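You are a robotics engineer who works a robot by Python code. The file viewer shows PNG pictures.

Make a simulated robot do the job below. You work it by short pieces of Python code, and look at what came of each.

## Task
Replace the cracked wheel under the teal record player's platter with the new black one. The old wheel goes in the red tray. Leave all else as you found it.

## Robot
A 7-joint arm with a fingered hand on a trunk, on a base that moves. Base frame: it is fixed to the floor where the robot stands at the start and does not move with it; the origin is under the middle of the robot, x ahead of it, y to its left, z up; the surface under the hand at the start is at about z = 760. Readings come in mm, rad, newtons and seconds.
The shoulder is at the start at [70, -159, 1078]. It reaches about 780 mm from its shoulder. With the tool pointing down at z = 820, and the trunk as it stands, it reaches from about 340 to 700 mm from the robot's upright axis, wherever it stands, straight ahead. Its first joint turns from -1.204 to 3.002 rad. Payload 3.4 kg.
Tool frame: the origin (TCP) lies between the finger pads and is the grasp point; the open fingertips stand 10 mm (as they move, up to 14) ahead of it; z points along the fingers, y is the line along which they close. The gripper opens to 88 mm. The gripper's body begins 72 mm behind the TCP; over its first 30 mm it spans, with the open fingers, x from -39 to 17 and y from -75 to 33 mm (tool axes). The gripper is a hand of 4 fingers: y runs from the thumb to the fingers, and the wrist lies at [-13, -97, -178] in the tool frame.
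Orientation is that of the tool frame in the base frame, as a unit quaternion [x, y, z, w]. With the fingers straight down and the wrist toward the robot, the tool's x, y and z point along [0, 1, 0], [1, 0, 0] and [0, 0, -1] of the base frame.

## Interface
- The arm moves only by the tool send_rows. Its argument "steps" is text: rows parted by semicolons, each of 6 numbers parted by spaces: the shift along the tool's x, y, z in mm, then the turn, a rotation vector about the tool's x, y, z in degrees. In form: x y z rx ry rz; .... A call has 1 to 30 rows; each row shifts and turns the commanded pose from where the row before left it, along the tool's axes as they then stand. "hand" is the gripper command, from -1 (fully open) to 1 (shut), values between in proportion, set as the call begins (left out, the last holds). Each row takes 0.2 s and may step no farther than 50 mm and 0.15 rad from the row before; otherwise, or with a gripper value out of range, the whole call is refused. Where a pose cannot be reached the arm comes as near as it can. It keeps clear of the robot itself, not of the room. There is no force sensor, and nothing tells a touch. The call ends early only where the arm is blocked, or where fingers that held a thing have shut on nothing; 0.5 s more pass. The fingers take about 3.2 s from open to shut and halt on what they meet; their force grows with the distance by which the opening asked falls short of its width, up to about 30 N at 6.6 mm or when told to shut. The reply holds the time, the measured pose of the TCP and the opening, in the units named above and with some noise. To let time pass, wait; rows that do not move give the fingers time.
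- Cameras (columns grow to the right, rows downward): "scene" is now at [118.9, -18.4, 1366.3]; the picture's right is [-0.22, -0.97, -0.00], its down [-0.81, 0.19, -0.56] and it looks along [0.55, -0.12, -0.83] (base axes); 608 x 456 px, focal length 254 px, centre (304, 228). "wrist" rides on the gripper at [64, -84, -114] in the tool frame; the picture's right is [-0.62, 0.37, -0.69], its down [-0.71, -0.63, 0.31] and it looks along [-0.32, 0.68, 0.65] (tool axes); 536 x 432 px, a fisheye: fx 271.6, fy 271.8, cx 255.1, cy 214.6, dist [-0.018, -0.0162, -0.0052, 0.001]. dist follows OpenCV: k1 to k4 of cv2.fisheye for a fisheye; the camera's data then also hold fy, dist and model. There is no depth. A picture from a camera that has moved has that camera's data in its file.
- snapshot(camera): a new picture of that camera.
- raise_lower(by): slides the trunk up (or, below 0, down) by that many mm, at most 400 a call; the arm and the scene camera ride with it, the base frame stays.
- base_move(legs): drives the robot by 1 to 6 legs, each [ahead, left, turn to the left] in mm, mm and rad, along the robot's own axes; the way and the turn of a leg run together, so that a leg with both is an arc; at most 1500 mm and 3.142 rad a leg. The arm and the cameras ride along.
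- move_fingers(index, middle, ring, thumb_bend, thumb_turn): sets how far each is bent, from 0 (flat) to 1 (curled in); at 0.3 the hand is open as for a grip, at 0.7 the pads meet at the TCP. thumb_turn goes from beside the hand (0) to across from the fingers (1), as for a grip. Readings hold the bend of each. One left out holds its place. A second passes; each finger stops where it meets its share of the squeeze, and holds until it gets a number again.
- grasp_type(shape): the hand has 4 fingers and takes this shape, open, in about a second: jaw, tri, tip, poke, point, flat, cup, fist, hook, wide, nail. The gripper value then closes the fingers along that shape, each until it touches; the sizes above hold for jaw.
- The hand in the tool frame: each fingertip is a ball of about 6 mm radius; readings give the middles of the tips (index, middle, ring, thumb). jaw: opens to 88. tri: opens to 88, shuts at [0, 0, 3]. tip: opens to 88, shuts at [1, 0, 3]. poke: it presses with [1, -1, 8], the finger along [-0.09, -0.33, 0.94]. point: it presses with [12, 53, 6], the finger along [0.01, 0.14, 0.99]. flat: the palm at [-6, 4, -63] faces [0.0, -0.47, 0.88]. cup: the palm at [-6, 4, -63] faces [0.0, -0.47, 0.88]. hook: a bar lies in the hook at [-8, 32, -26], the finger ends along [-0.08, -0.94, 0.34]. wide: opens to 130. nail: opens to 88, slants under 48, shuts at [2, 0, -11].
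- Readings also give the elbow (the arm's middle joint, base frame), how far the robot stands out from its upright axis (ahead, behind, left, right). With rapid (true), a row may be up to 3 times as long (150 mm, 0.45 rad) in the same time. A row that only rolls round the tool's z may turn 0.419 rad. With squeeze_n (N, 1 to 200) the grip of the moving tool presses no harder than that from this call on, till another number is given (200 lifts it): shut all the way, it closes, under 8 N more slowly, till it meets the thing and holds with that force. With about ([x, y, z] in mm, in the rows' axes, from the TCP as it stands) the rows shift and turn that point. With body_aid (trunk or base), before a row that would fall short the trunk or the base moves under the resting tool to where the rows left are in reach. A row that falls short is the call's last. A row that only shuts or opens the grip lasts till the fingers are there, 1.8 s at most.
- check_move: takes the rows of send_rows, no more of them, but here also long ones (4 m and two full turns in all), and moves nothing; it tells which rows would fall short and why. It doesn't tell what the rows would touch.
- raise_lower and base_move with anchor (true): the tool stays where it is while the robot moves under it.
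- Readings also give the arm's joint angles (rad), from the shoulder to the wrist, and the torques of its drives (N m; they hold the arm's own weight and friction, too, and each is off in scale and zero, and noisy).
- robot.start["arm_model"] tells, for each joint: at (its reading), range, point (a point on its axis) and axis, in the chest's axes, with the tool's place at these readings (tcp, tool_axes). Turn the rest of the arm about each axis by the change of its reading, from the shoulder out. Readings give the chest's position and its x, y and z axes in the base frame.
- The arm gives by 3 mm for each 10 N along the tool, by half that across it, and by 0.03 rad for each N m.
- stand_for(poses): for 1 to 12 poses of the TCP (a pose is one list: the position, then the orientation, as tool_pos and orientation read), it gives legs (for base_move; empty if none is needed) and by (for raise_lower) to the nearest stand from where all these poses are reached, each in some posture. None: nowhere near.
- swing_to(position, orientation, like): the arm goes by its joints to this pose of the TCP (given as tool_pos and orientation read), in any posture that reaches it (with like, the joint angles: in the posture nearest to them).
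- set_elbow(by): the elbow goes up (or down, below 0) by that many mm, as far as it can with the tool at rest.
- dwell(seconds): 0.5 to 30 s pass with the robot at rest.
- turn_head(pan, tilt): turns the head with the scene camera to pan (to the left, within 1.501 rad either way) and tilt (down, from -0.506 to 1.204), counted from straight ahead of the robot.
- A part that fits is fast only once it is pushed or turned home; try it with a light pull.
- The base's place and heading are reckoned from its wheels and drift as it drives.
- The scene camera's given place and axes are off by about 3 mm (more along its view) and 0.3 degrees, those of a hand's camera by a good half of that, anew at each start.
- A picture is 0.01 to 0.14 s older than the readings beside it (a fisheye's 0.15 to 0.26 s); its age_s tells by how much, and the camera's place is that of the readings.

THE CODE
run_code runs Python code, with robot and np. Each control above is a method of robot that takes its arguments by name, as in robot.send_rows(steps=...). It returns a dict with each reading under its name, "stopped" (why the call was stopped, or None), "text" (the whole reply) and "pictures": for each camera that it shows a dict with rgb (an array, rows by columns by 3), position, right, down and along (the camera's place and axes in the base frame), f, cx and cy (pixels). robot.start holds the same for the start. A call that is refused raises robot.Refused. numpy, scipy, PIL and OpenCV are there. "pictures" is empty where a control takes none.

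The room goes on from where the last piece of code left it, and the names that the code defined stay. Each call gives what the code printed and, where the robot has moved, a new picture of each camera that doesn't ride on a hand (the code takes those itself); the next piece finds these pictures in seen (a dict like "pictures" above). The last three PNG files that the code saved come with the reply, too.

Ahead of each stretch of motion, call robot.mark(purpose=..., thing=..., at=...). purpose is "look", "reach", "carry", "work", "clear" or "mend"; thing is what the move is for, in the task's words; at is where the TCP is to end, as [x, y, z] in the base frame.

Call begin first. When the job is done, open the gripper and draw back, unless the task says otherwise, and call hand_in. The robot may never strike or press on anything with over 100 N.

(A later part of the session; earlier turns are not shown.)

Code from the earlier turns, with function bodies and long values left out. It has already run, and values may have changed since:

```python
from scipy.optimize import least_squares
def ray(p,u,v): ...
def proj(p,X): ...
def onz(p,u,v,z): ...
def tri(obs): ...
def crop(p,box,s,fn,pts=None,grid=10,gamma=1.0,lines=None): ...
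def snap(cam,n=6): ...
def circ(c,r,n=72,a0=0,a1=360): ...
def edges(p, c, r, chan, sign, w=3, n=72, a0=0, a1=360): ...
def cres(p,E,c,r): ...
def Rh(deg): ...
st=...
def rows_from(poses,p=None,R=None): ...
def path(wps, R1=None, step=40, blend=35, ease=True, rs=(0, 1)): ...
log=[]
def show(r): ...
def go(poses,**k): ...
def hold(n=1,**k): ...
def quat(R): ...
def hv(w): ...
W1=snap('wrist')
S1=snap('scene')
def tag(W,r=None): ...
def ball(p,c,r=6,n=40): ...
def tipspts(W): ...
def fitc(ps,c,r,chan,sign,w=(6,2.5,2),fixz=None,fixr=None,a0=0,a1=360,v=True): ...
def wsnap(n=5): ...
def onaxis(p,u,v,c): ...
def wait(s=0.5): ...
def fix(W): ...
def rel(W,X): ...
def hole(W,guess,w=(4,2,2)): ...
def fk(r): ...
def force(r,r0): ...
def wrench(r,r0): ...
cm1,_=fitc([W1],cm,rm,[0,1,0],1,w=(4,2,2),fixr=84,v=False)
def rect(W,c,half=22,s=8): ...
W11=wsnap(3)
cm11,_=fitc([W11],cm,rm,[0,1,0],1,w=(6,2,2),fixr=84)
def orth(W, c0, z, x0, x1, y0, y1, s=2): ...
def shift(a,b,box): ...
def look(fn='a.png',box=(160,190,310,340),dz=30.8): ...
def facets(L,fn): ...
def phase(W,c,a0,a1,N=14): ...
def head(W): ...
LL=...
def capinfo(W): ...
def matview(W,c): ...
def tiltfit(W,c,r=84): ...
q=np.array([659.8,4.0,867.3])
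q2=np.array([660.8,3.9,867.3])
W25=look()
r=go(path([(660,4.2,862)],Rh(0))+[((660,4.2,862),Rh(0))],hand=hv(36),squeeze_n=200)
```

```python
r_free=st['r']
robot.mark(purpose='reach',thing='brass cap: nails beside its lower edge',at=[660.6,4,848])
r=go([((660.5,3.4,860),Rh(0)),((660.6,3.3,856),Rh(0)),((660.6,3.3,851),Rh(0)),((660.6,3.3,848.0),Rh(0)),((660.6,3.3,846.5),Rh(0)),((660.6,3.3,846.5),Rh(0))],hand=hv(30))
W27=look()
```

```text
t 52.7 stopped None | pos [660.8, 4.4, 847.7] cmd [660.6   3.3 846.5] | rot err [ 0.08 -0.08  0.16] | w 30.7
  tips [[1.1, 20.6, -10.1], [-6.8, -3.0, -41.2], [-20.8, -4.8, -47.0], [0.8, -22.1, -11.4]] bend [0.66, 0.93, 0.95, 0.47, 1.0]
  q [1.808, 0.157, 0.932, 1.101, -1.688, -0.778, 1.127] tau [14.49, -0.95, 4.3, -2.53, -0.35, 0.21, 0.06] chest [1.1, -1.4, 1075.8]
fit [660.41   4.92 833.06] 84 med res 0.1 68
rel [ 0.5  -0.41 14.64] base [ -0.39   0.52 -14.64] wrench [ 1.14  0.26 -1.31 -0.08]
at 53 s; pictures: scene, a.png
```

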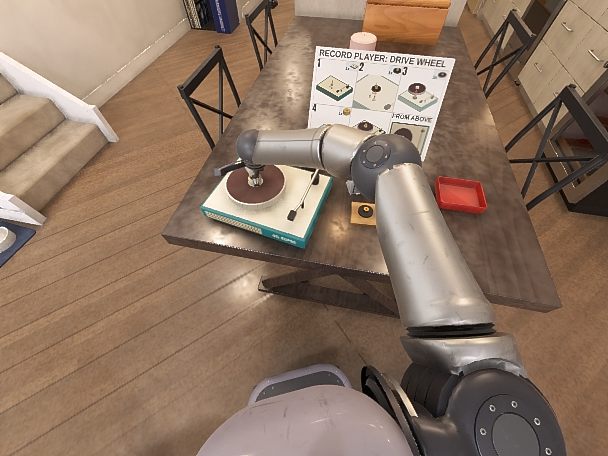

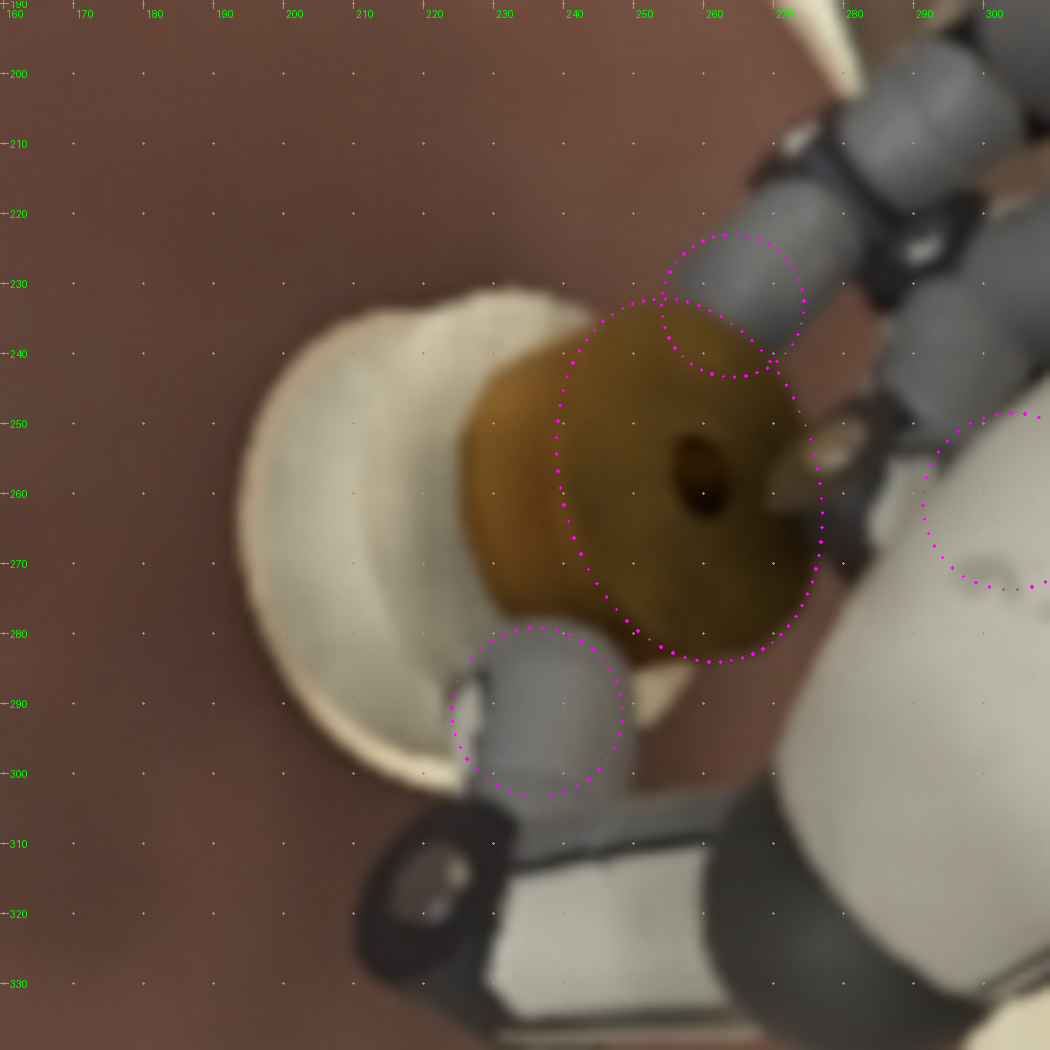

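```python
r_free=st['r']
r=go([((660.7,3.1,844.0),Rh(0))]*2)
W28=look()
```

```text
t 53.4 stopped None | pos [660.5, 4.3, 846.5] cmd [660.7   3.1 844. ] | rot err [ 0.08 -0.24  0.24] | w 30.2
  tips [[1.1, 20.6, -10.1], [-6.8, -3.0, -41.2], [-20.8, -4.8, -47.0], [0.8, -22.1, -11.4]] bend [0.66, 0.93, 0.95, 0.47, 1.0]
  q [1.787, 0.166, 0.962, 1.1, -1.719, -0.792, 1.127] tau [12.95, 0.04, 4.38, -2.25, -0.17, -0.11, 0.03] chest [0.7, -0.7, 1077.8]
fit [660.51   4.34 834.33] 84 med res 0.12 67
rel [ 0.04 -0.01 12.17] base [  0.01   0.04 -12.17] wrench [-1.87 -0.76 -0.33 -0.04]
at 53 s; pictures: scene, a.png
```

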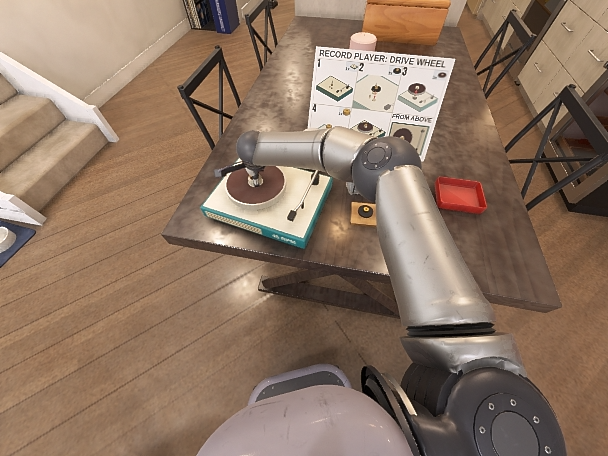

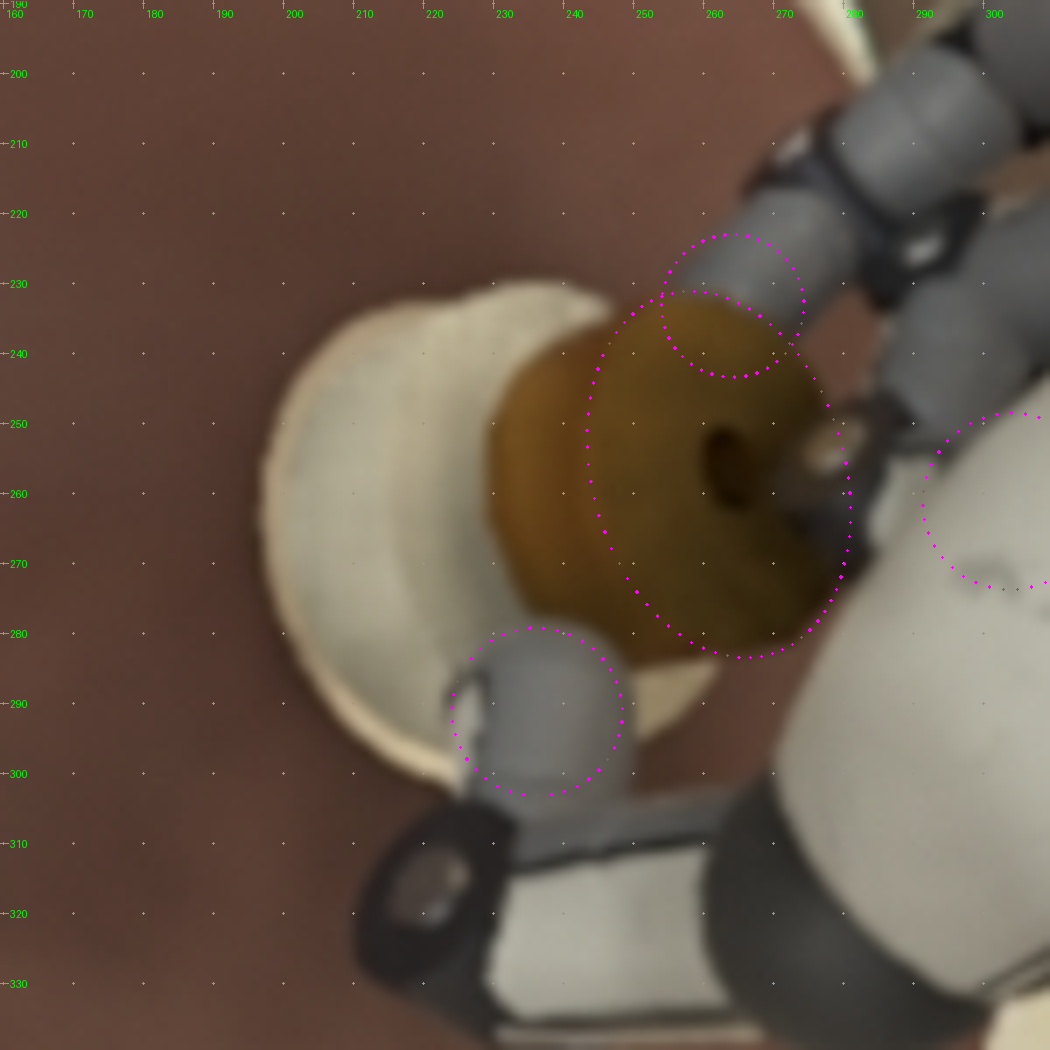

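```python
c=W28['mat']
for W,c in ((W28,W28['mat']),(W27,W27['mat']),(W11,cm11),(W1,cm1)):
    E1=edges(W,c+[0,0,18],18.3,[0,1,0],-1,w=3,n=20,a0=25,a1=55); E2=edges(W,c+[0,0,18],18.3,[0,1,0],-1,w=3,n=20,a0=228,a1=252)
    o=least_squares(lambda x:cres(W,np.r_[E1,E2],c+[0,0,x[0]],x[1]),[18,18.3],loss='cauchy',f_scale=.3);print('hub',o.x,np.median(abs(o.fun)))
r=go([((660.7,3.1,843.2),Rh(0))]*3,hand=1,squeeze_n=20)
W29=look()
```

```text
hub [14.83 18.71] 0.17527949616928845
hub [14.66 18.86] 0.14806198454416755
hub [15.05 18.89] 0.16123278308888989
hub [14.48 19.22] 0.0690840197342997
t 55.0 stopped None | pos [661.9, 4.1, 844.9] cmd [660.7   3.1 843.2] | rot err [ 0.08 -0.08  0.16] | w 20.0
  tips [[2.1, 15.6, -11.2], [-6.5, -3.2, -48.0], [-20.5, -5.1, -52.8], [1.6, -17.7, -12.6]] bend [0.72, 0.99, 1.0, 0.5, 1.0]
  q [1.785, 0.168, 0.962, 1.1, -1.721, -0.791, 1.129] tau [13.03, -0.52, 3.66, -2.15, -0.12, -0.17, -0.06] chest [0.9, -0.5, 1077.7]
fit [661.93   4.69 834.49] 84 med res 0.1 69
rel [ 0.58  0.02 10.41] base [  0.03   0.59 -10.41] wrench [-1.96 -1.17 -1.27  0.05]
at 55 s; pictures: scene, a.png
```

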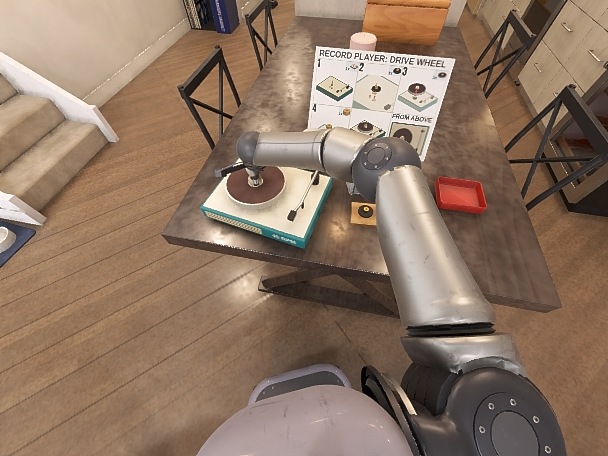

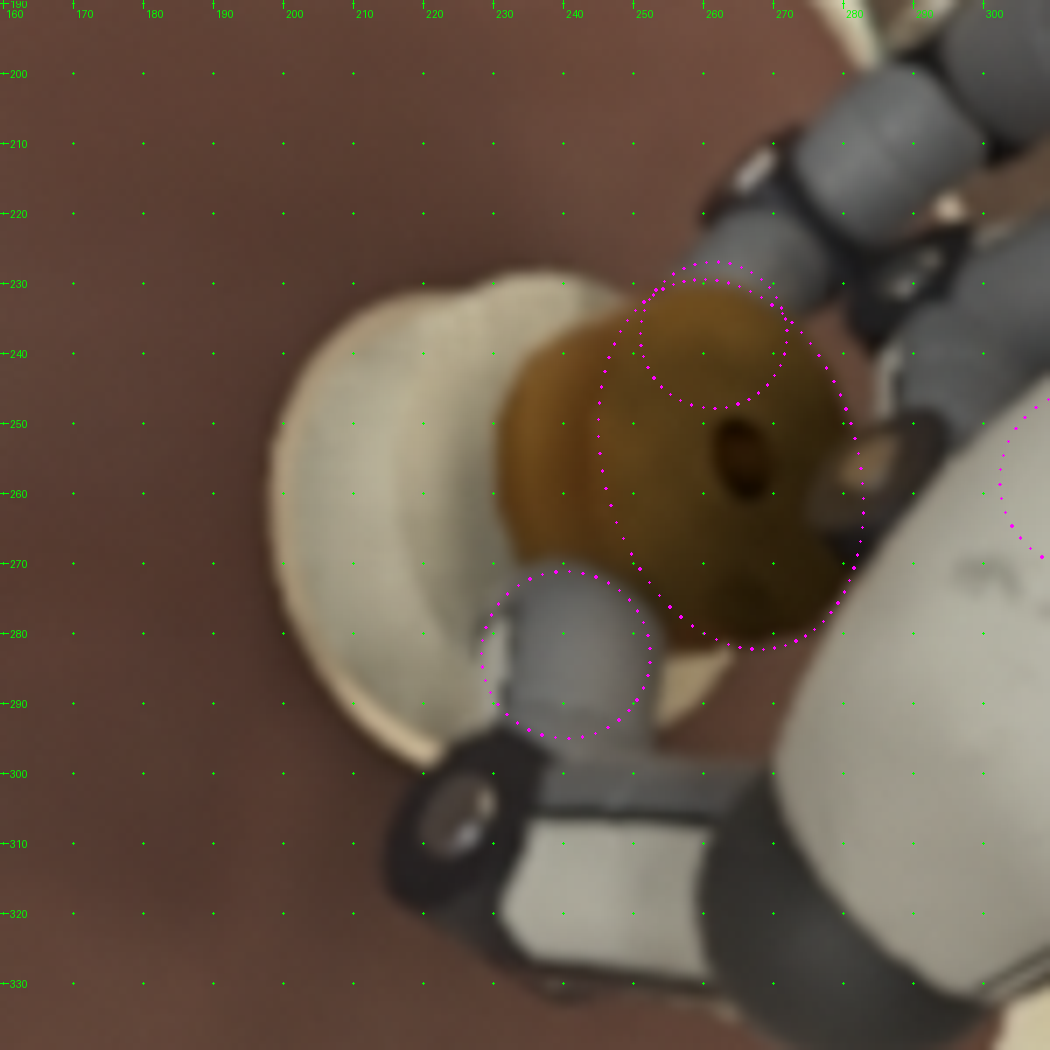

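```python
robot.mark(purpose='work',thing='brass cap: tips into the gap under it',at=[660.6,4,840])
r=go([((660.9,3.1,z),Rh(0)) for z in (841,838.5,836,836)],hand=1,squeeze_n=4)
W30=look()
```

```text
t 56.5 stopped None | pos [661.3, 3.5, 842.8] cmd [660.9   3.1 836. ] | rot err [ 0.24 -0.41  0.32] | w 21.4
  tips [[2.1, 15.1, -11.3], [-6.6, -2.3, -47.9], [-21.2, -4.0, -54.3], [1.6, -17.7, -12.6]] bend [0.71, 0.99, 1.0, 0.5, 1.0]
  q [1.778, 0.164, 0.956, 1.093, -1.724, -0.78, 1.131] tau [8.72, -0.51, 1.74, -0.82, 0.2, -0.53, -0.13] chest [-1.1, -0.3, 1076.8]
fit [661.12   4.17 834.  ] 84 med res 0.11 71
rel [ 0.64 -0.24  8.8 ] base [-0.18  0.67 -8.8 ] wrench [-1.51 -1.32 -8.73  0.07]
at 56 s; pictures: scene, a.png
```

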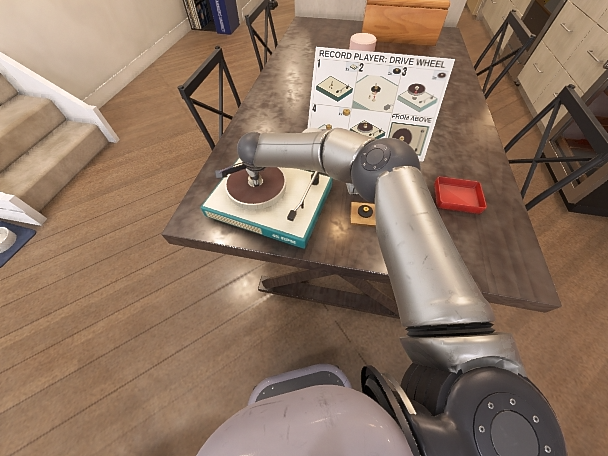

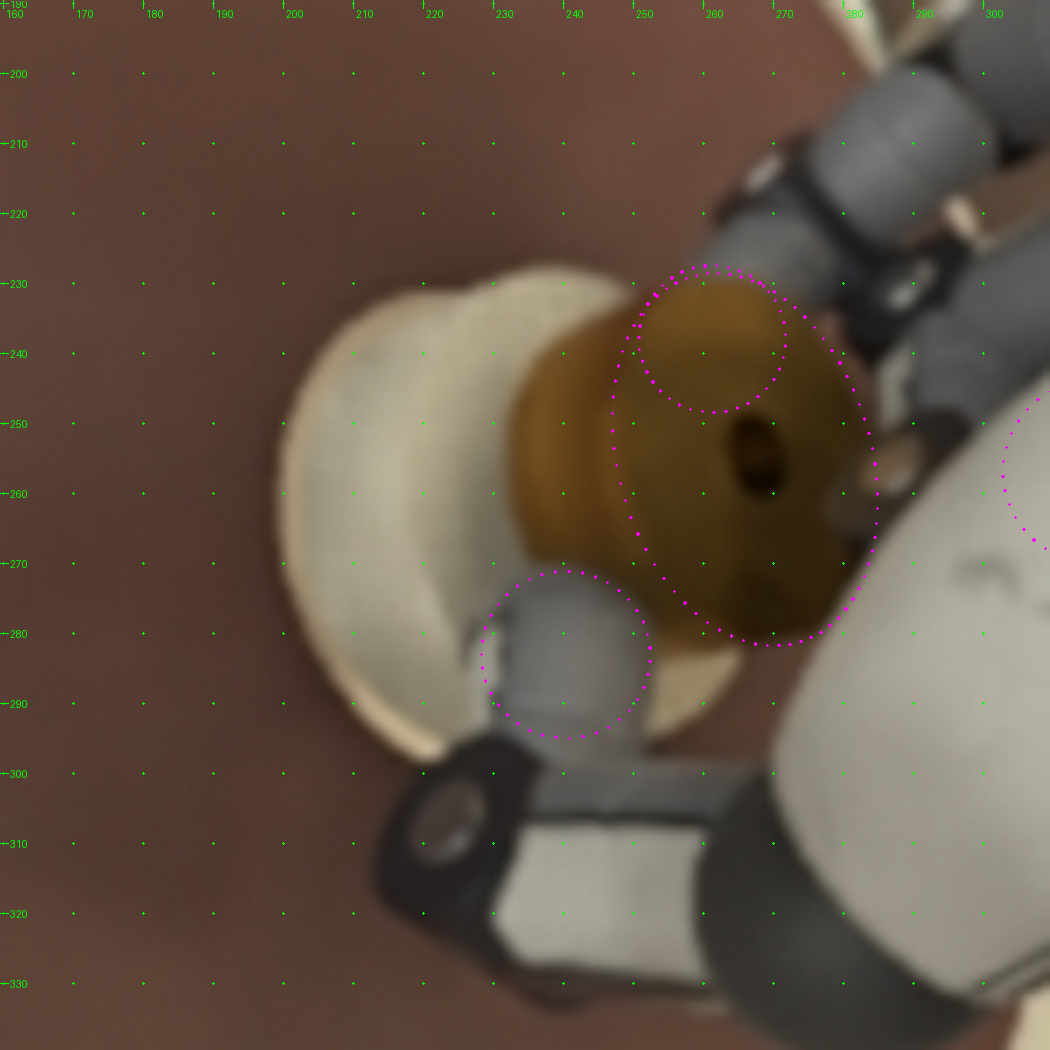

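```python
r=go([((660.9,3.1,z),Rh(0)) for z in (833.5,831.5)])
r=hold(1,hand=1,squeeze_n=28)
W31=look('b.png')
robot.mark(purpose='work',thing='brass cap: pull it off the spindle',at=[660.6,4,850])
r=go([((660.7,3.1,z),Rh(0)) for z in (836,841,846,850,850)])
W32=look()
```

```text
t 57.1 stopped None | pos [661.3, 3.7, 842.8] cmd [660.9   3.1 831.5] | rot err [ 0.16 -0.65  0.32] | w 21.4
  tips [[2.1, 15.1, -11.3], [-6.8, -2.6, -46.5], [-21.4, -5.1, -52.8], [1.6, -17.7, -12.6]] bend [0.71, 0.99, 1.0, 0.5, 1.0]
  q [1.778, 0.164, 0.955, 1.093, -1.728, -0.775, 1.136] tau [5.2, -1.54, 0.2, 0.39, 0.49, -0.66, -0.09] chest [-0.8, -1.0, 1077.4]
t 57.9 stopped None | pos [660.9, 4.6, 842.5] cmd [660.9   3.1 831.5] | rot err [ 0.24 -0.73  0.32] | w 20.4
  tips [[3.0, 15.3, -12.1], [-7.9, -0.9, -47.1], [-20.6, -4.4, -53.9], [1.6, -15.7, -12.9]] bend [0.72, 1.0, 1.0, 0.5, 1.0]
  q [1.778, 0.162, 0.951, 1.091, -1.731, -0.775, 1.14] tau [4.99, -1.3, 0.53, 0.86, 0.71, -0.74, -0.22] chest [-1.0, -1.0, 1077.3]
fit [660.44   5.24 834.32] 84 med res 0.11 68
rel [ 0.6  -0.57  8.17] base [-0.46  0.64 -8.18] wrench [ -2.8   -0.66 -14.49   0.13]
t 59.0 stopped None | pos [660.2, 3.5, 845.9] cmd [660.7   3.1 850. ] | rot err [-0.08  0.08  0.16] | w 17.7
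  tips [[3.5, 15.4, -10.2], [-7.5, -1.1, -49.0], [-21.0, -3.9, -54.7], [1.7, -17.4, -10.4]] bend [0.72, 1.0, 1.0, 0.5, 1.0]
  q [1.798, 0.168, 0.951, 1.108, -1.709, -0.791, 1.127] tau [19.93, 0.77, 6.71, -4.53, -0.73, 0.35, 0.1] chest [1.5, -1.9, 1076.5]
fit [660.08   4.22 835.58] 84 med res 0.1 68
rel [ 0.73 -0.08 10.32] base [ -0.12   0.72 -10.32] wrench [-2.06 -1.31 10.72 -0.05]
at 59 s; pictures: scene, b.png, a.png
```

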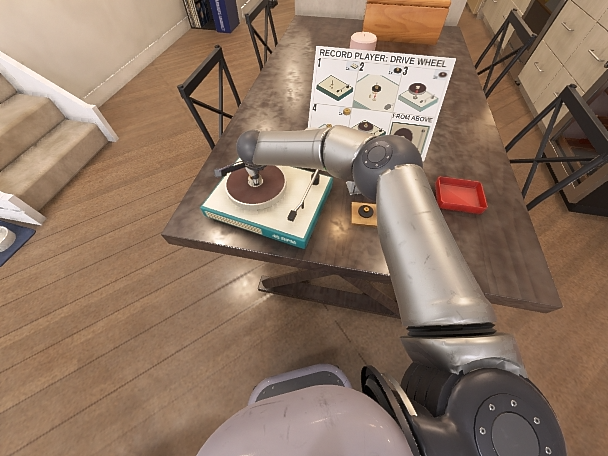

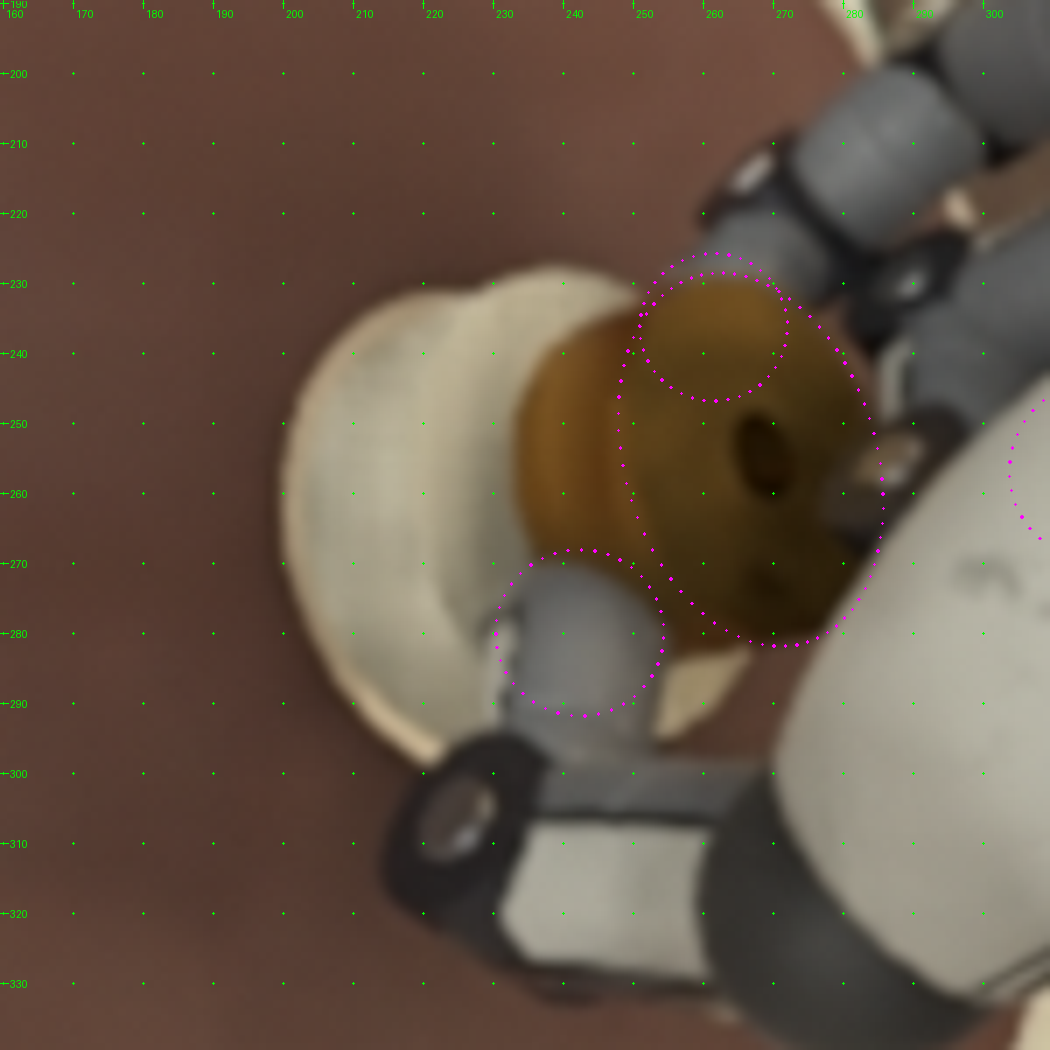

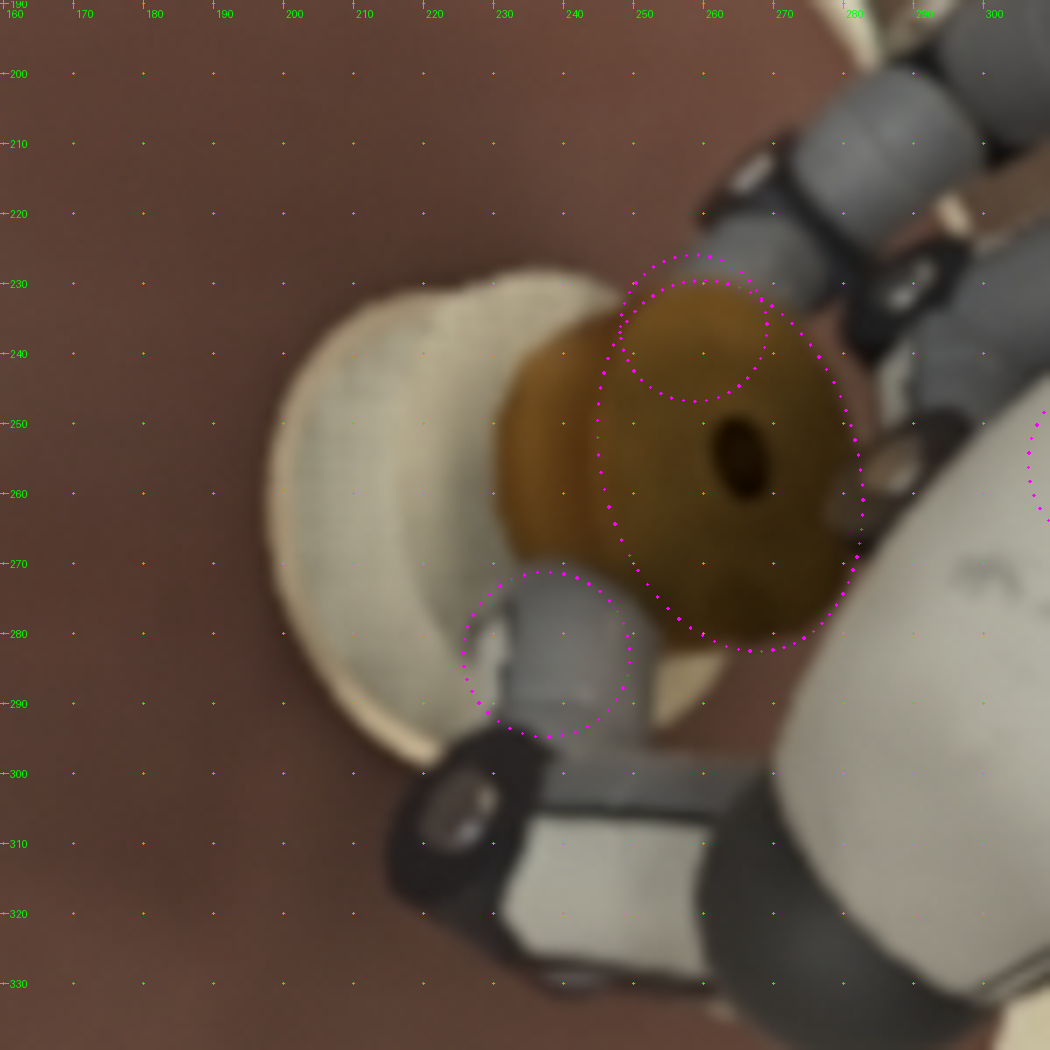

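```python
for z in (854.5,859,863.5):
    z0=st['p'][2]
    r=go([((660.6,3.2,a),Rh(0)) for a in ((z0+z)/2,z,z)])
    W33=look(); F=wrench(r,r_free)
    try: capinfo(W33)
    except Exception as e: print(e)
    if r['stopped'] or rel(W33,W33['mat'])[2]>14.5 or W33['mat'][2]>837: break
```

```text
t 60.0 stopped None | pos [661.4, 2.3, 848.7] cmd [660.6   3.2 854.5] | rot err [-0.08 -0.08  0.24] | w 15.3
  tips [[2.6, 15.6, -9.2], [-7.5, -1.1, -49.0], [-21.0, -3.9, -54.7], [1.7, -17.5, -10.7]] bend [0.71, 1.0, 1.0, 0.5, 1.0]
  q [1.806, 0.171, 0.951, 1.117, -1.707, -0.792, 1.129] tau [25.68, 1.47, 9.58, -7.07, -1.39, 1.12, 0.23] chest [3.7, 0.2, 1076.0]
fit [660.96   3.3  834.81] 84 med res 0.1 68
rel [ 1.02 -0.42 13.89] base [ -0.44   1.   -13.89] wrench [ 0.24 -0.46 20.18 -0.08]
head 0.3 phase (np.float64(6.7), np.float64(0.122), np.float64(0.047)) top [ 0.06  0.08 31.16]
t 60.6 stopped None | pos [661.7, 3.2, 849.3] cmd [660.6   3.2 859. ] | rot err [-0.24  0.24  0.32] | w 15.1
  tips [[1.8, 15.1, -9.7], [-7.5, -1.1, -49.0], [-21.0, -3.9, -54.7], [1.7, -17.5, -10.7]] bend [0.71, 1.0, 1.0, 0.5, 1.0]
  q [1.812, 0.171, 0.951, 1.119, -1.7, -0.796, 1.124] tau [28.76, 2.18, 10.91, -8.6, -1.68, 1.26, 0.14] chest [4.0, -0.4, 1075.7]
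fit [661.14   4.18 833.94] 84 med res 0.12 70
rel [ 1.01 -0.5  15.36] base [ -0.56   0.98 -15.36] wrench [-0.39 -1.42 26.26  0.01]
head 0.4 phase (np.float64(7.0), np.float64(0.101), np.float64(0.046)) top [ 0.1   0.13 31.31]
at 61 s; pictures: scene, a.png
```

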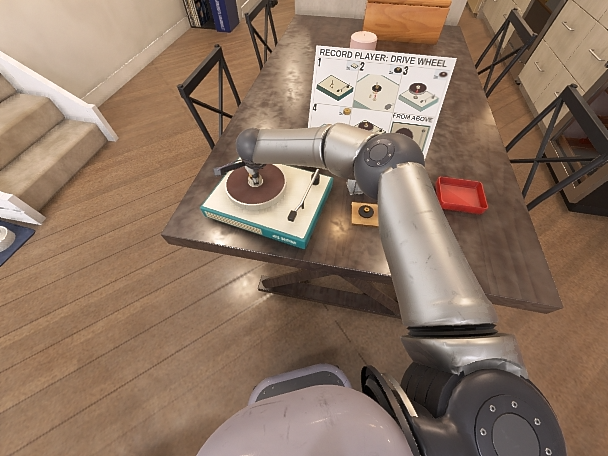

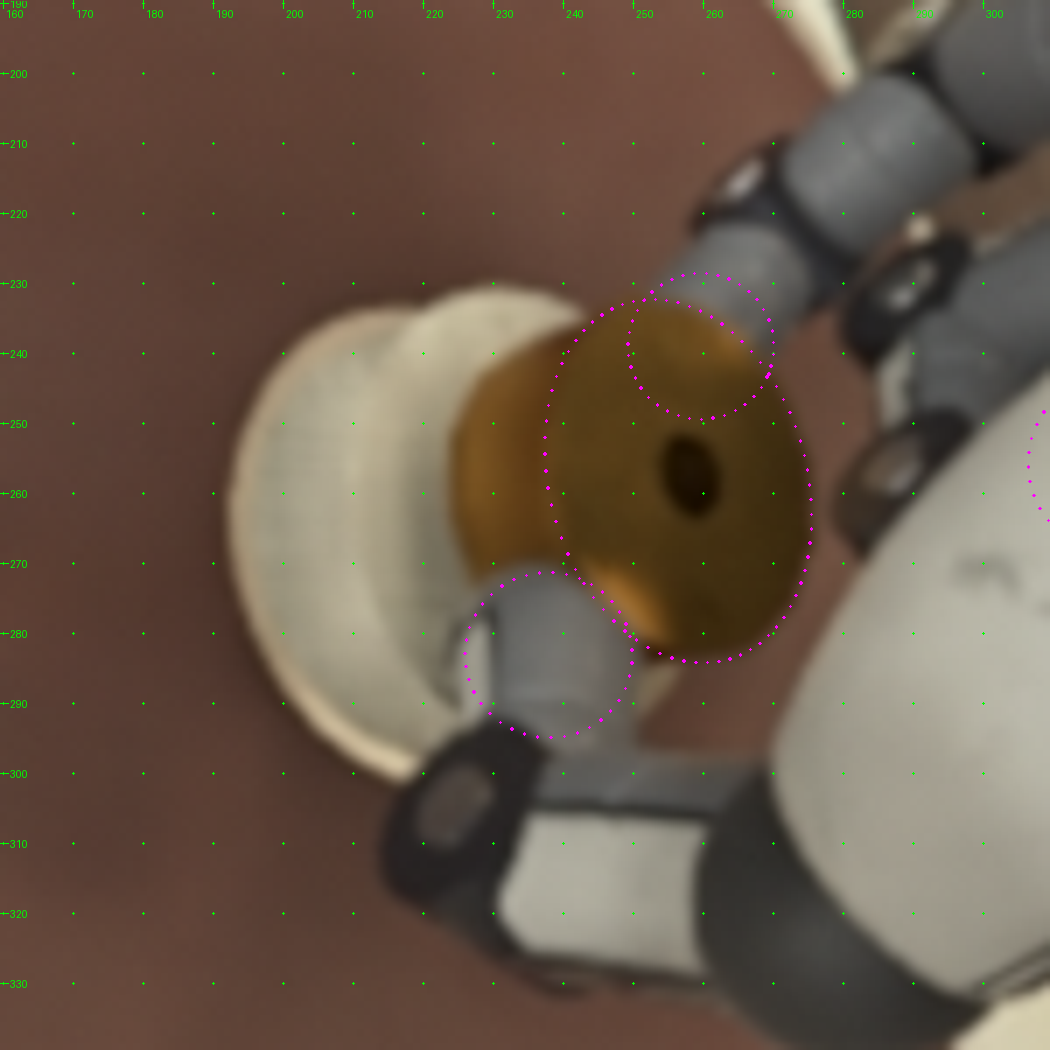

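```python
r=go([((660.5,3.2,a),Rh(0)) for a in (861.5,864,864)])
W34=look()
try: capinfo(W34)
except Exception as e: print(e)
print(tiltfit(W34,W34['mat']))
```

```text
t 61.5 stopped None | pos [662.8, 2.9, 853.2] cmd [660.5   3.2 864. ] | rot err [-0.16  0.32  0.16] | w 13.9
  tips [[1.8, 15.1, -9.7], [-7.5, -1.1, -49.0], [-21.0, -3.9, -54.7], [1.7, -17.5, -10.7]] bend [0.71, 1.0, 1.0, 0.5, 1.0]
  q [1.82, 0.175, 0.951, 1.126, -1.696, -0.799, 1.126] tau [32.31, 0.69, 13.84, -8.94, -1.71, 2.02, 0.24] chest [6.5, -1.2, 1077.1]
fit [662.36   3.71 837.47] 84 med res 0.21 67
rel [ 0.84 -0.35 15.73] base [ -0.44   0.81 -15.73] wrench [-1.82  1.36 33.27  0.04]
head 0.3 phase (np.float64(5.8), np.float64(0.158), np.float64(0.058)) top [-0.22 -0.29 31.02]
(array([662.21,   3.52, 837.31]), array([-0.27, -0.38]), np.float64(0.06))
at 62 s; pictures: scene, a.png
```

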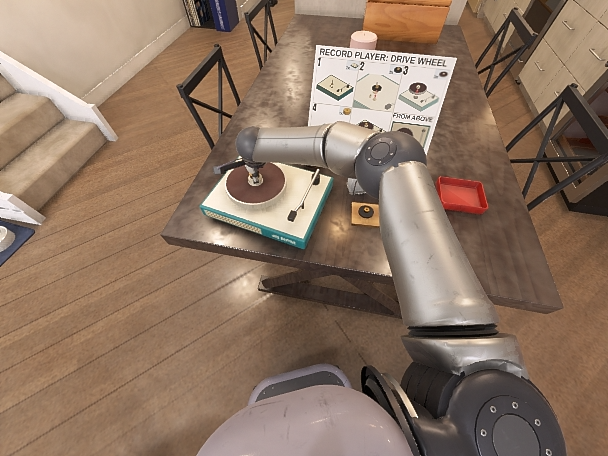

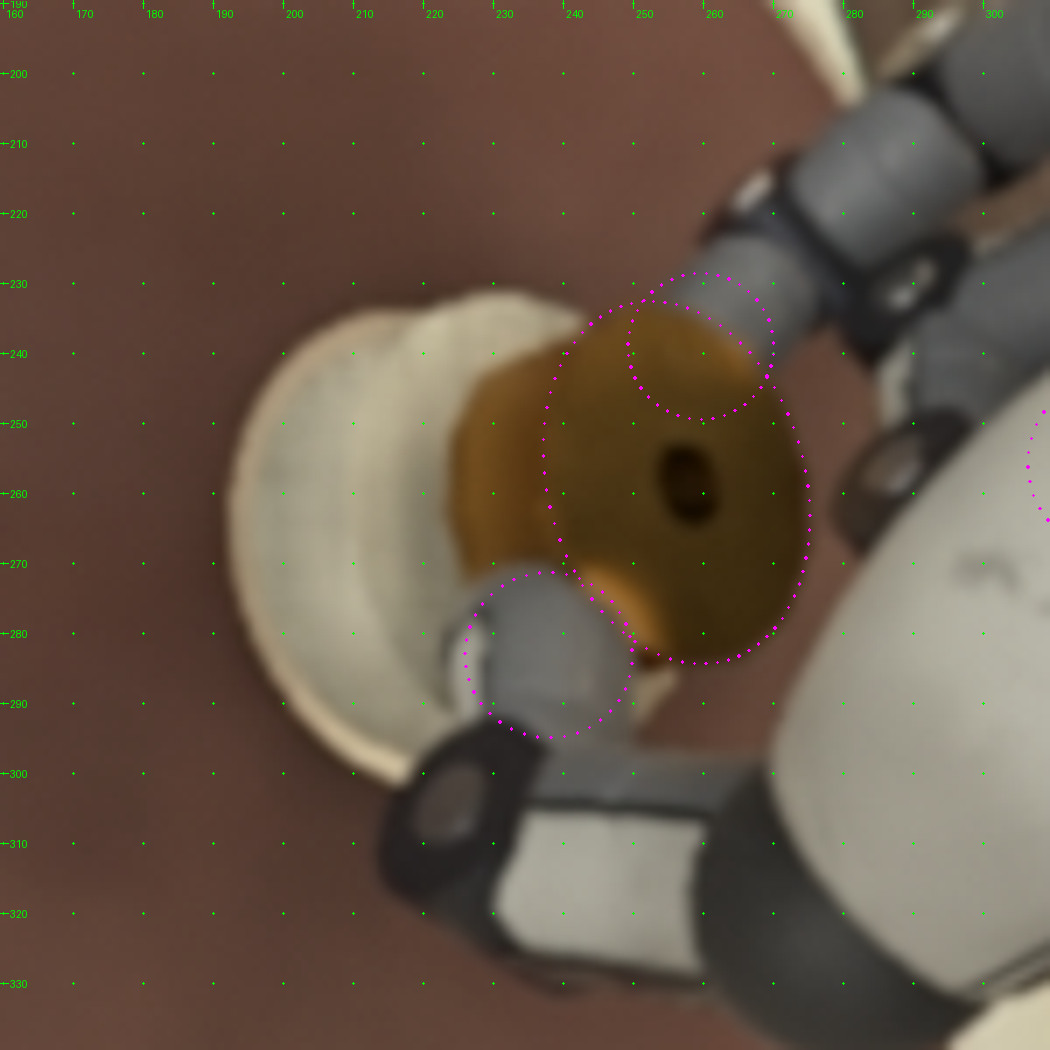

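```python
r=wait()
W35=look()
try: capinfo(W35)
except Exception as e: print(e)
print(tiltfit(W33,W33['mat']),tiltfit(W35,W35['mat']))
for a,b,rr in log[-8:]: print(a,rr['tool_pos'],fk(rr)[0])
for W in (W27,W28,W29,W31,W32,W33,W34,W35): print(W['given']-(W['position']-W['mat']))
S6=snap('scene',8)
for n,b in dict(pl1=(195,195,235,225),pl2=(280,205,320,252),pl3=(215,170,232,195),tab=(155,220,190,250),chair=(175,45,240,145),blk=(344,205,378,230)).items(): print(n,shift(S1,S6,b))
```

```text
t 62.0 stopped None | pos [662.9, 3.1, 853.4] cmd [660.5   3.2 864. ] | rot err [-0.08  0.24  0.16] | w 13.9
  tips [[1.8, 15.1, -9.7], [-7.5, -1.1, -49.0], [-21.0, -3.9, -54.7], [1.7, -17.5, -10.7]] bend [0.71, 1.0, 1.0, 0.5, 1.0]
  q [1.82, 0.176, 0.951, 1.127, -1.696, -0.799, 1.126] tau [32.18, 0.23, 13.96, -9.02, -1.78, 2.12, 0.3] chest [6.6, -1.3, 1077.2]
fit [662.56   4.07 837.9 ] 84 med res 0.3 67
rel [ 0.98 -0.26 15.5 ] base [ -0.34   0.97 -15.5 ] wrench [-0.81  1.88 32.82 -0.  ]
head 0.3 phase (np.float64(6.4), np.float64(0.13), np.float64(0.058)) top [-0.34 -0.45 30.73]
(array([661.13,   4.17, 833.95]), array([-0.01, -0.  ]), np.float64(0.08)) (array([662.36,   3.82, 837.39]), array([-0.53, -0.65]), np.float64(0.07))
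[660.9   3.1 836. ] [661.3, 3.5, 842.8] [659.85   5.79 841.34]
[660.9   3.1 831.5] [661.3, 3.7, 842.8] [661.11   5.48 842.59]
[660.9   3.1 831.5] [660.9, 4.6, 842.5] [661.57   4.55 842.06]
[660.7   3.1 850. ] [660.2, 3.5, 845.9] [659.89   2.96 845.22]
[660.6   3.2 854.5] [661.4, 2.3, 848.7] [661.13   5.58 847.04]
[660.6   3.2 859. ] [661.7, 3.2, 849.3] [660.86   5.16 848.6 ]
[660.5   3.2 864. ] [662.8, 2.9, 853.2] [662.7    3.66 852.27]
[660.5   3.2 864. ] [662.9, 3.1, 853.4] [662.62   3.34 852.15]
[662.87   4.72 833.61]
[662.66   4.   834.32]
[660.96   5.02 834.96]
[661.38   4.65 834.19]
[662.27   4.57 835.68]
[662.1    6.28 834.56]
[663.61   3.74 837.55]
[663.86   4.03 837.95]
pl1 [-0.88 -0.91]
pl2 [0.17 0.5 ]
pl3 [-0.36 -0.99]
tab [-0.54  0.52]
chair [-0.67 -0.95]
blk [0.42 0.43]
at 62 s; pictures: scene, a.png
```

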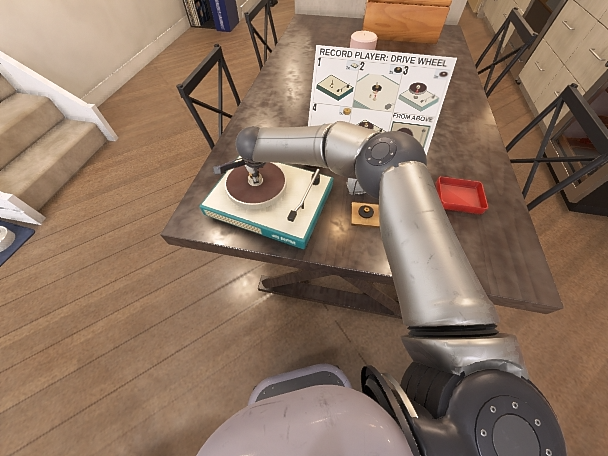

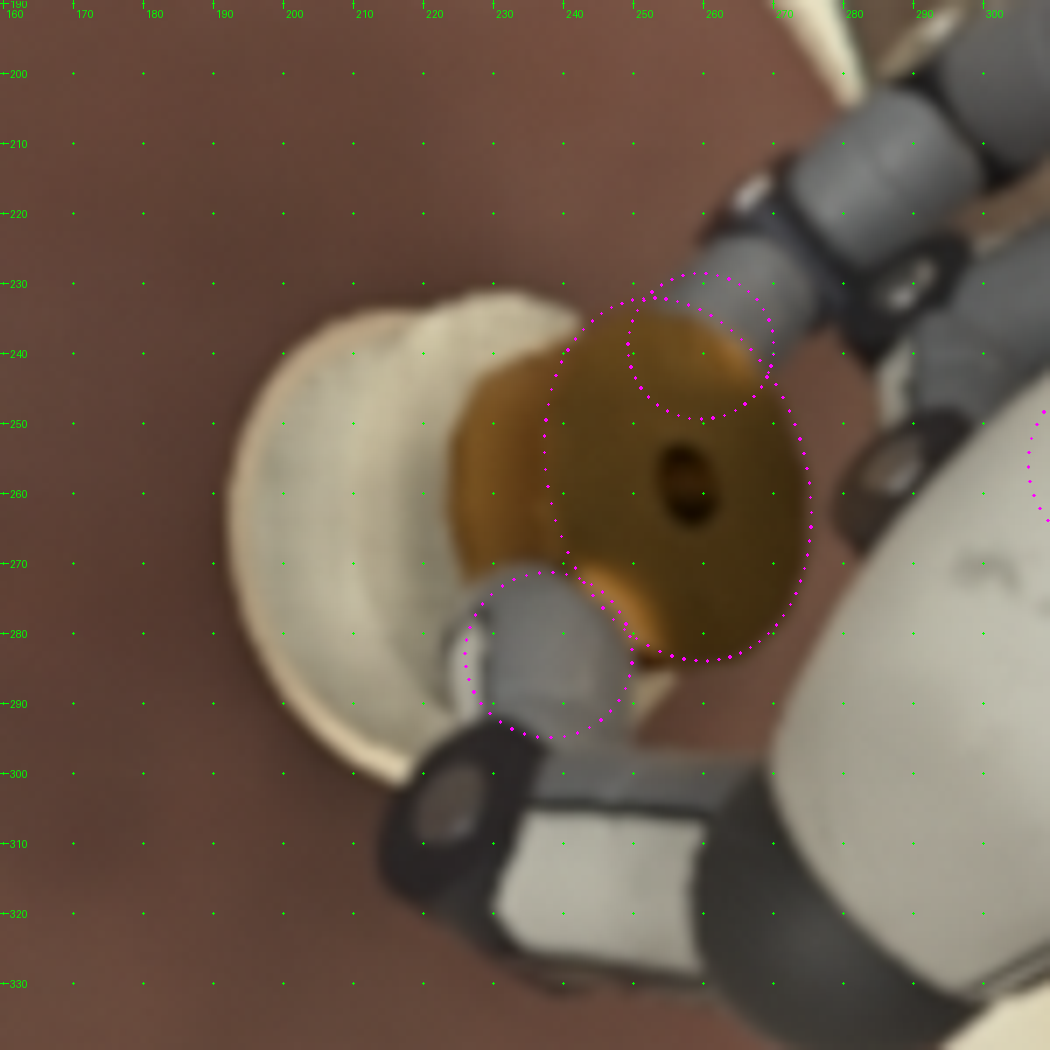

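```python
robot.mark(purpose='mend',thing='record player: ease the pull and set it level',at=[660.6,4,847])
r=go([((660.6,3.2,a),Rh(0)) for a in (862.5,860.5,858,854.5,850.5,847,846,846)])
W36=look(); capinfo(W36); print(tiltfit(W36,W36['mat']))
def height(W,c):
    c2,t,_=tiltfit(W,c); n=np.array([*np.radians(t),1]); h=head(W)
    out=[]
    for cc,nn in ((c,np.array([0,0,1.])),(c2,n)):
        E=edges(W,c+[0,0,18.8+W.get('dz',30.8)-30.8],13.8,[0,0,1],1,w=2.5,n=80,a0=h+70,a1=h+140)
        o=least_squares(lambda x:cres(W,E,cc+nn*x[0],13.8),[18.8+W.get('dz',30.8)-30.8],loss='soft_l1',f_scale=.3)
        _,uv=hole(W,c+[0,0,W.get('dz',31)],w=(3,2,2)); d=ray(W,*uv); k=np.linalg.lstsq(np.c_[nn,-d],W['position']-cc,rcond=None)[0]
        out+=[o.x[0],k[0]]
    return np.array(out)
LL+=[(i,globals()['W%d'%i],globals()['W%d'%i]['mat']) for i in range(16,37)]
for i,W,c in LL: print(i,round(head(W)),height(W,c))
```

```text
t 63.7 stopped None | pos [662.2, 4.1, 847.4] cmd [660.6   3.2 846. ] | rot err [ 0.08 -0.4   0.24] | w 16.1
  tips [[1.8, 15.1, -9.7], [-7.5, -1.1, -49.0], [-21.0, -3.9, -54.7], [1.8, -16.8, -11.3]] bend [0.71, 1.0, 1.0, 0.5, 1.0]
  q [1.803, 0.161, 0.941, 1.103, -1.702, -0.778, 1.131] tau [15.86, -1.63, 5.79, -2.99, -0.13, 0.38, 0.0] chest [2.7, -0.2, 1075.6]
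fit [661.7    4.68 833.24] 84 med res 0.1 69
rel [ 0.54 -0.6  14.16] base [ -0.5    0.58 -14.16] wrench [-2.71  0.59  4.35  0.05]
head 0.4 phase (np.float64(4.1), np.float64(0.107), np.float64(0.066)) top [ 0.09  0.12 31.08]
(array([661.63,   4.6 , 833.24]), array([-0.13, -0.12]), np.float64(0.08))
1 0 [19.07 30.93 18.55 30.62]
3 0 [19.02 30.75 18.7  30.52]
4 0 [18.81 30.56 18.67 30.5 ]
5 0 [18.92 30.84 18.6  30.56]
6 0 [18.77 30.62 18.69 30.68]
7 12 [18.51 30.55 18.4  30.53]
8 0 [18.83 30.69 18.63 30.58]
9 0 [18.49 30.42 18.39 30.38]
10 0 [18.76 30.61 18.54 30.52]
11 0 [18.9  30.85 18.65 30.65]
12 -22 [18.87 30.83 18.5  30.41]
13 -22 [18.8  30.67 18.42 30.33]
14 -1 [18.56 30.67 18.56 30.63]
15 -5 [19.   31.05 18.58 30.61]
16 30 [18.92 30.83 18.8  30.78]
17 42 [18.99 30.74 18.88 30.63]
18 69 [18.98 30.85 18.81 30.63]
19 67 [19.19 31.25 18.77 30.71]
20 67 [19.09 31.12 18.73 30.73]
21 -45 [18.76 30.82 18.61 30.63]
22 -45 [18.7  30.81 18.59 30.46]
23 -30 [19.11 30.84 18.74 30.52]
24 -10 [19.11 30.93 18.74 30.78]
25 55 [19.53 31.29 19.14 30.93]
26 0 [19.35 31.14 19.24 31.1 ]
27 0 [19.21 31.15 19.15 31.17]
28 0 [19.18 31.14 19.1  31.11]
29 0 [19.21 31.12 19.04 31.01]
30 0 [19.13 31.15 18.98 31.09]
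31 0 [19.33 31.19 19.16 31.12]
32 0 [19.2  31.19 19.23 31.14]
33 0 [19.36 31.31 19.35 31.31]
34 0 [19.41 31.02 19.25 31.18]
35 0 [19.37 30.73 19.42 31.26]
36 0 [19.14 31.08 19.03 31.11]
at 64 s; pictures: scene, a.png
```

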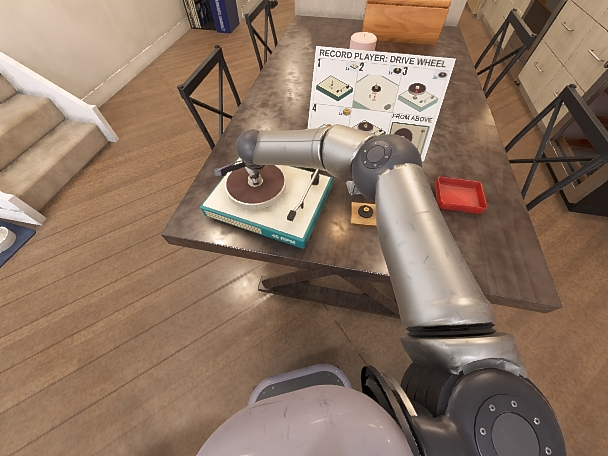

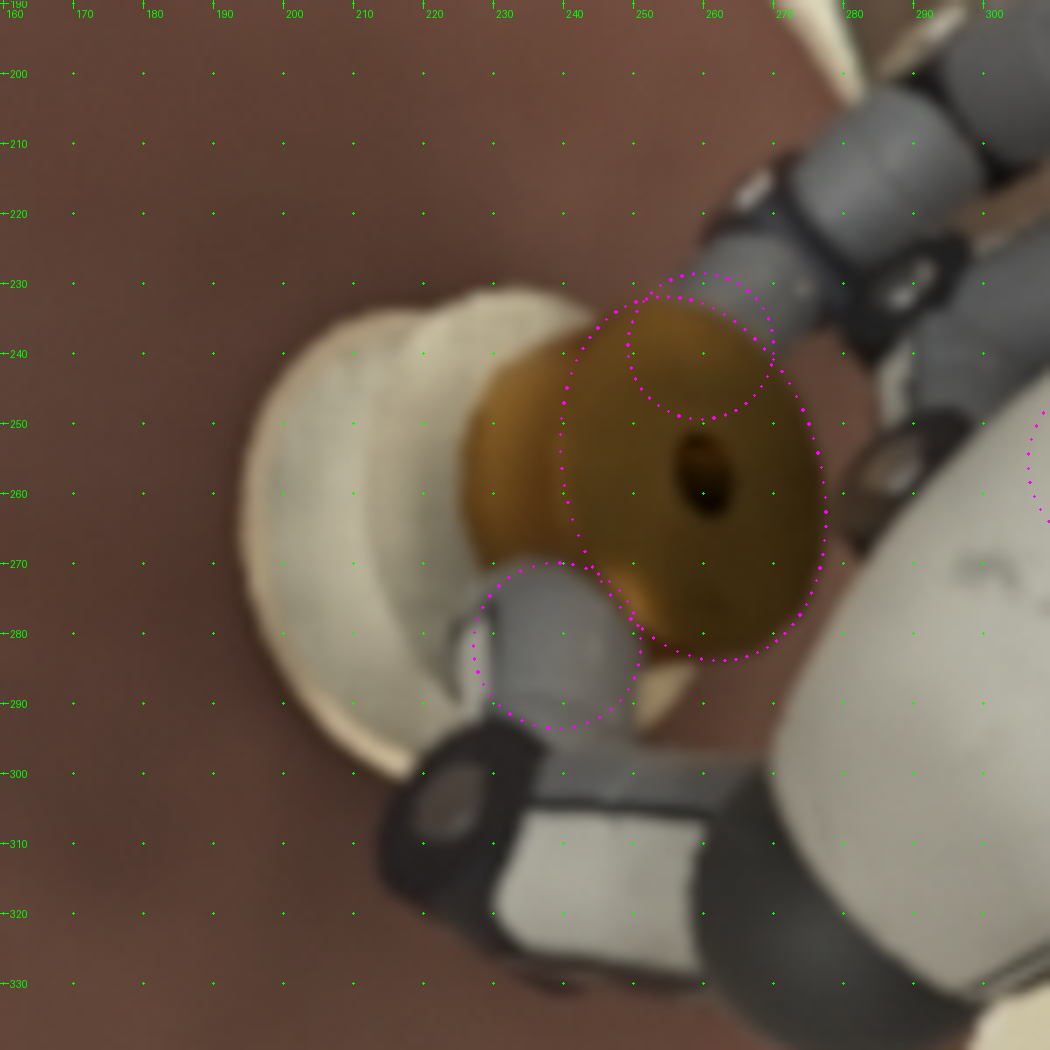

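```python
def turn(h0,h1,q,step=11):
    p0=st['p'].copy();q=np.array(q,float); n=int(np.ceil(abs(h1-h0)/step+1.0)); w=np.ones(n);w[0]=w[-1]=.5; f=np.cumsum(w)/w.sum()
    return [(q,Rh(h0+(h1-h0)*a)) for a in f]
total=190.
robot.mark(purpose='work',thing='brass nut on the platter: unscrew it',at=[660.6,4,847])
r=go(turn(0,64,(660.6,3.8,846.0)),hand=1,squeeze_n=9); total+=64
W37=look(); capinfo(W37); print(height(W37,W37['mat']))
```

```text
t 65.8 stopped None | pos [662.9, 6.2, 848.2] cmd [660.6   3.8 846. ] | rot err [ 0.11 -0.03  0.12] | w 19.4
  tips [[2.4, 15.8, -10.1], [-6.7, -1.7, -49.5], [-21.0, -3.9, -54.7], [0.9, -17.6, -11.1]] bend [0.71, 1.0, 1.0, 0.5, 1.0]
  q [1.504, 0.157, 1.478, 0.557, -1.026, -1.002, -0.89] tau [14.61, -0.5, 3.71, -0.68, 0.2, -0.72, -0.05] chest [2.6, 0.3, 1075.9]
fit [663.56   6.01 835.25] 84 med res 0.11 66
rel [-0.65  0.1  12.95] base [  0.66  -0.19 -12.95] wrench [-4.84  0.61  1.1   0.29]
head 64.2 phase (np.float64(18.1), np.float64(0.091), np.float64(0.045)) top [-0.18  0.36 31.26]
[19.26 31.26 19.19 31.09]
at 66 s; pictures: scene, a.png
```

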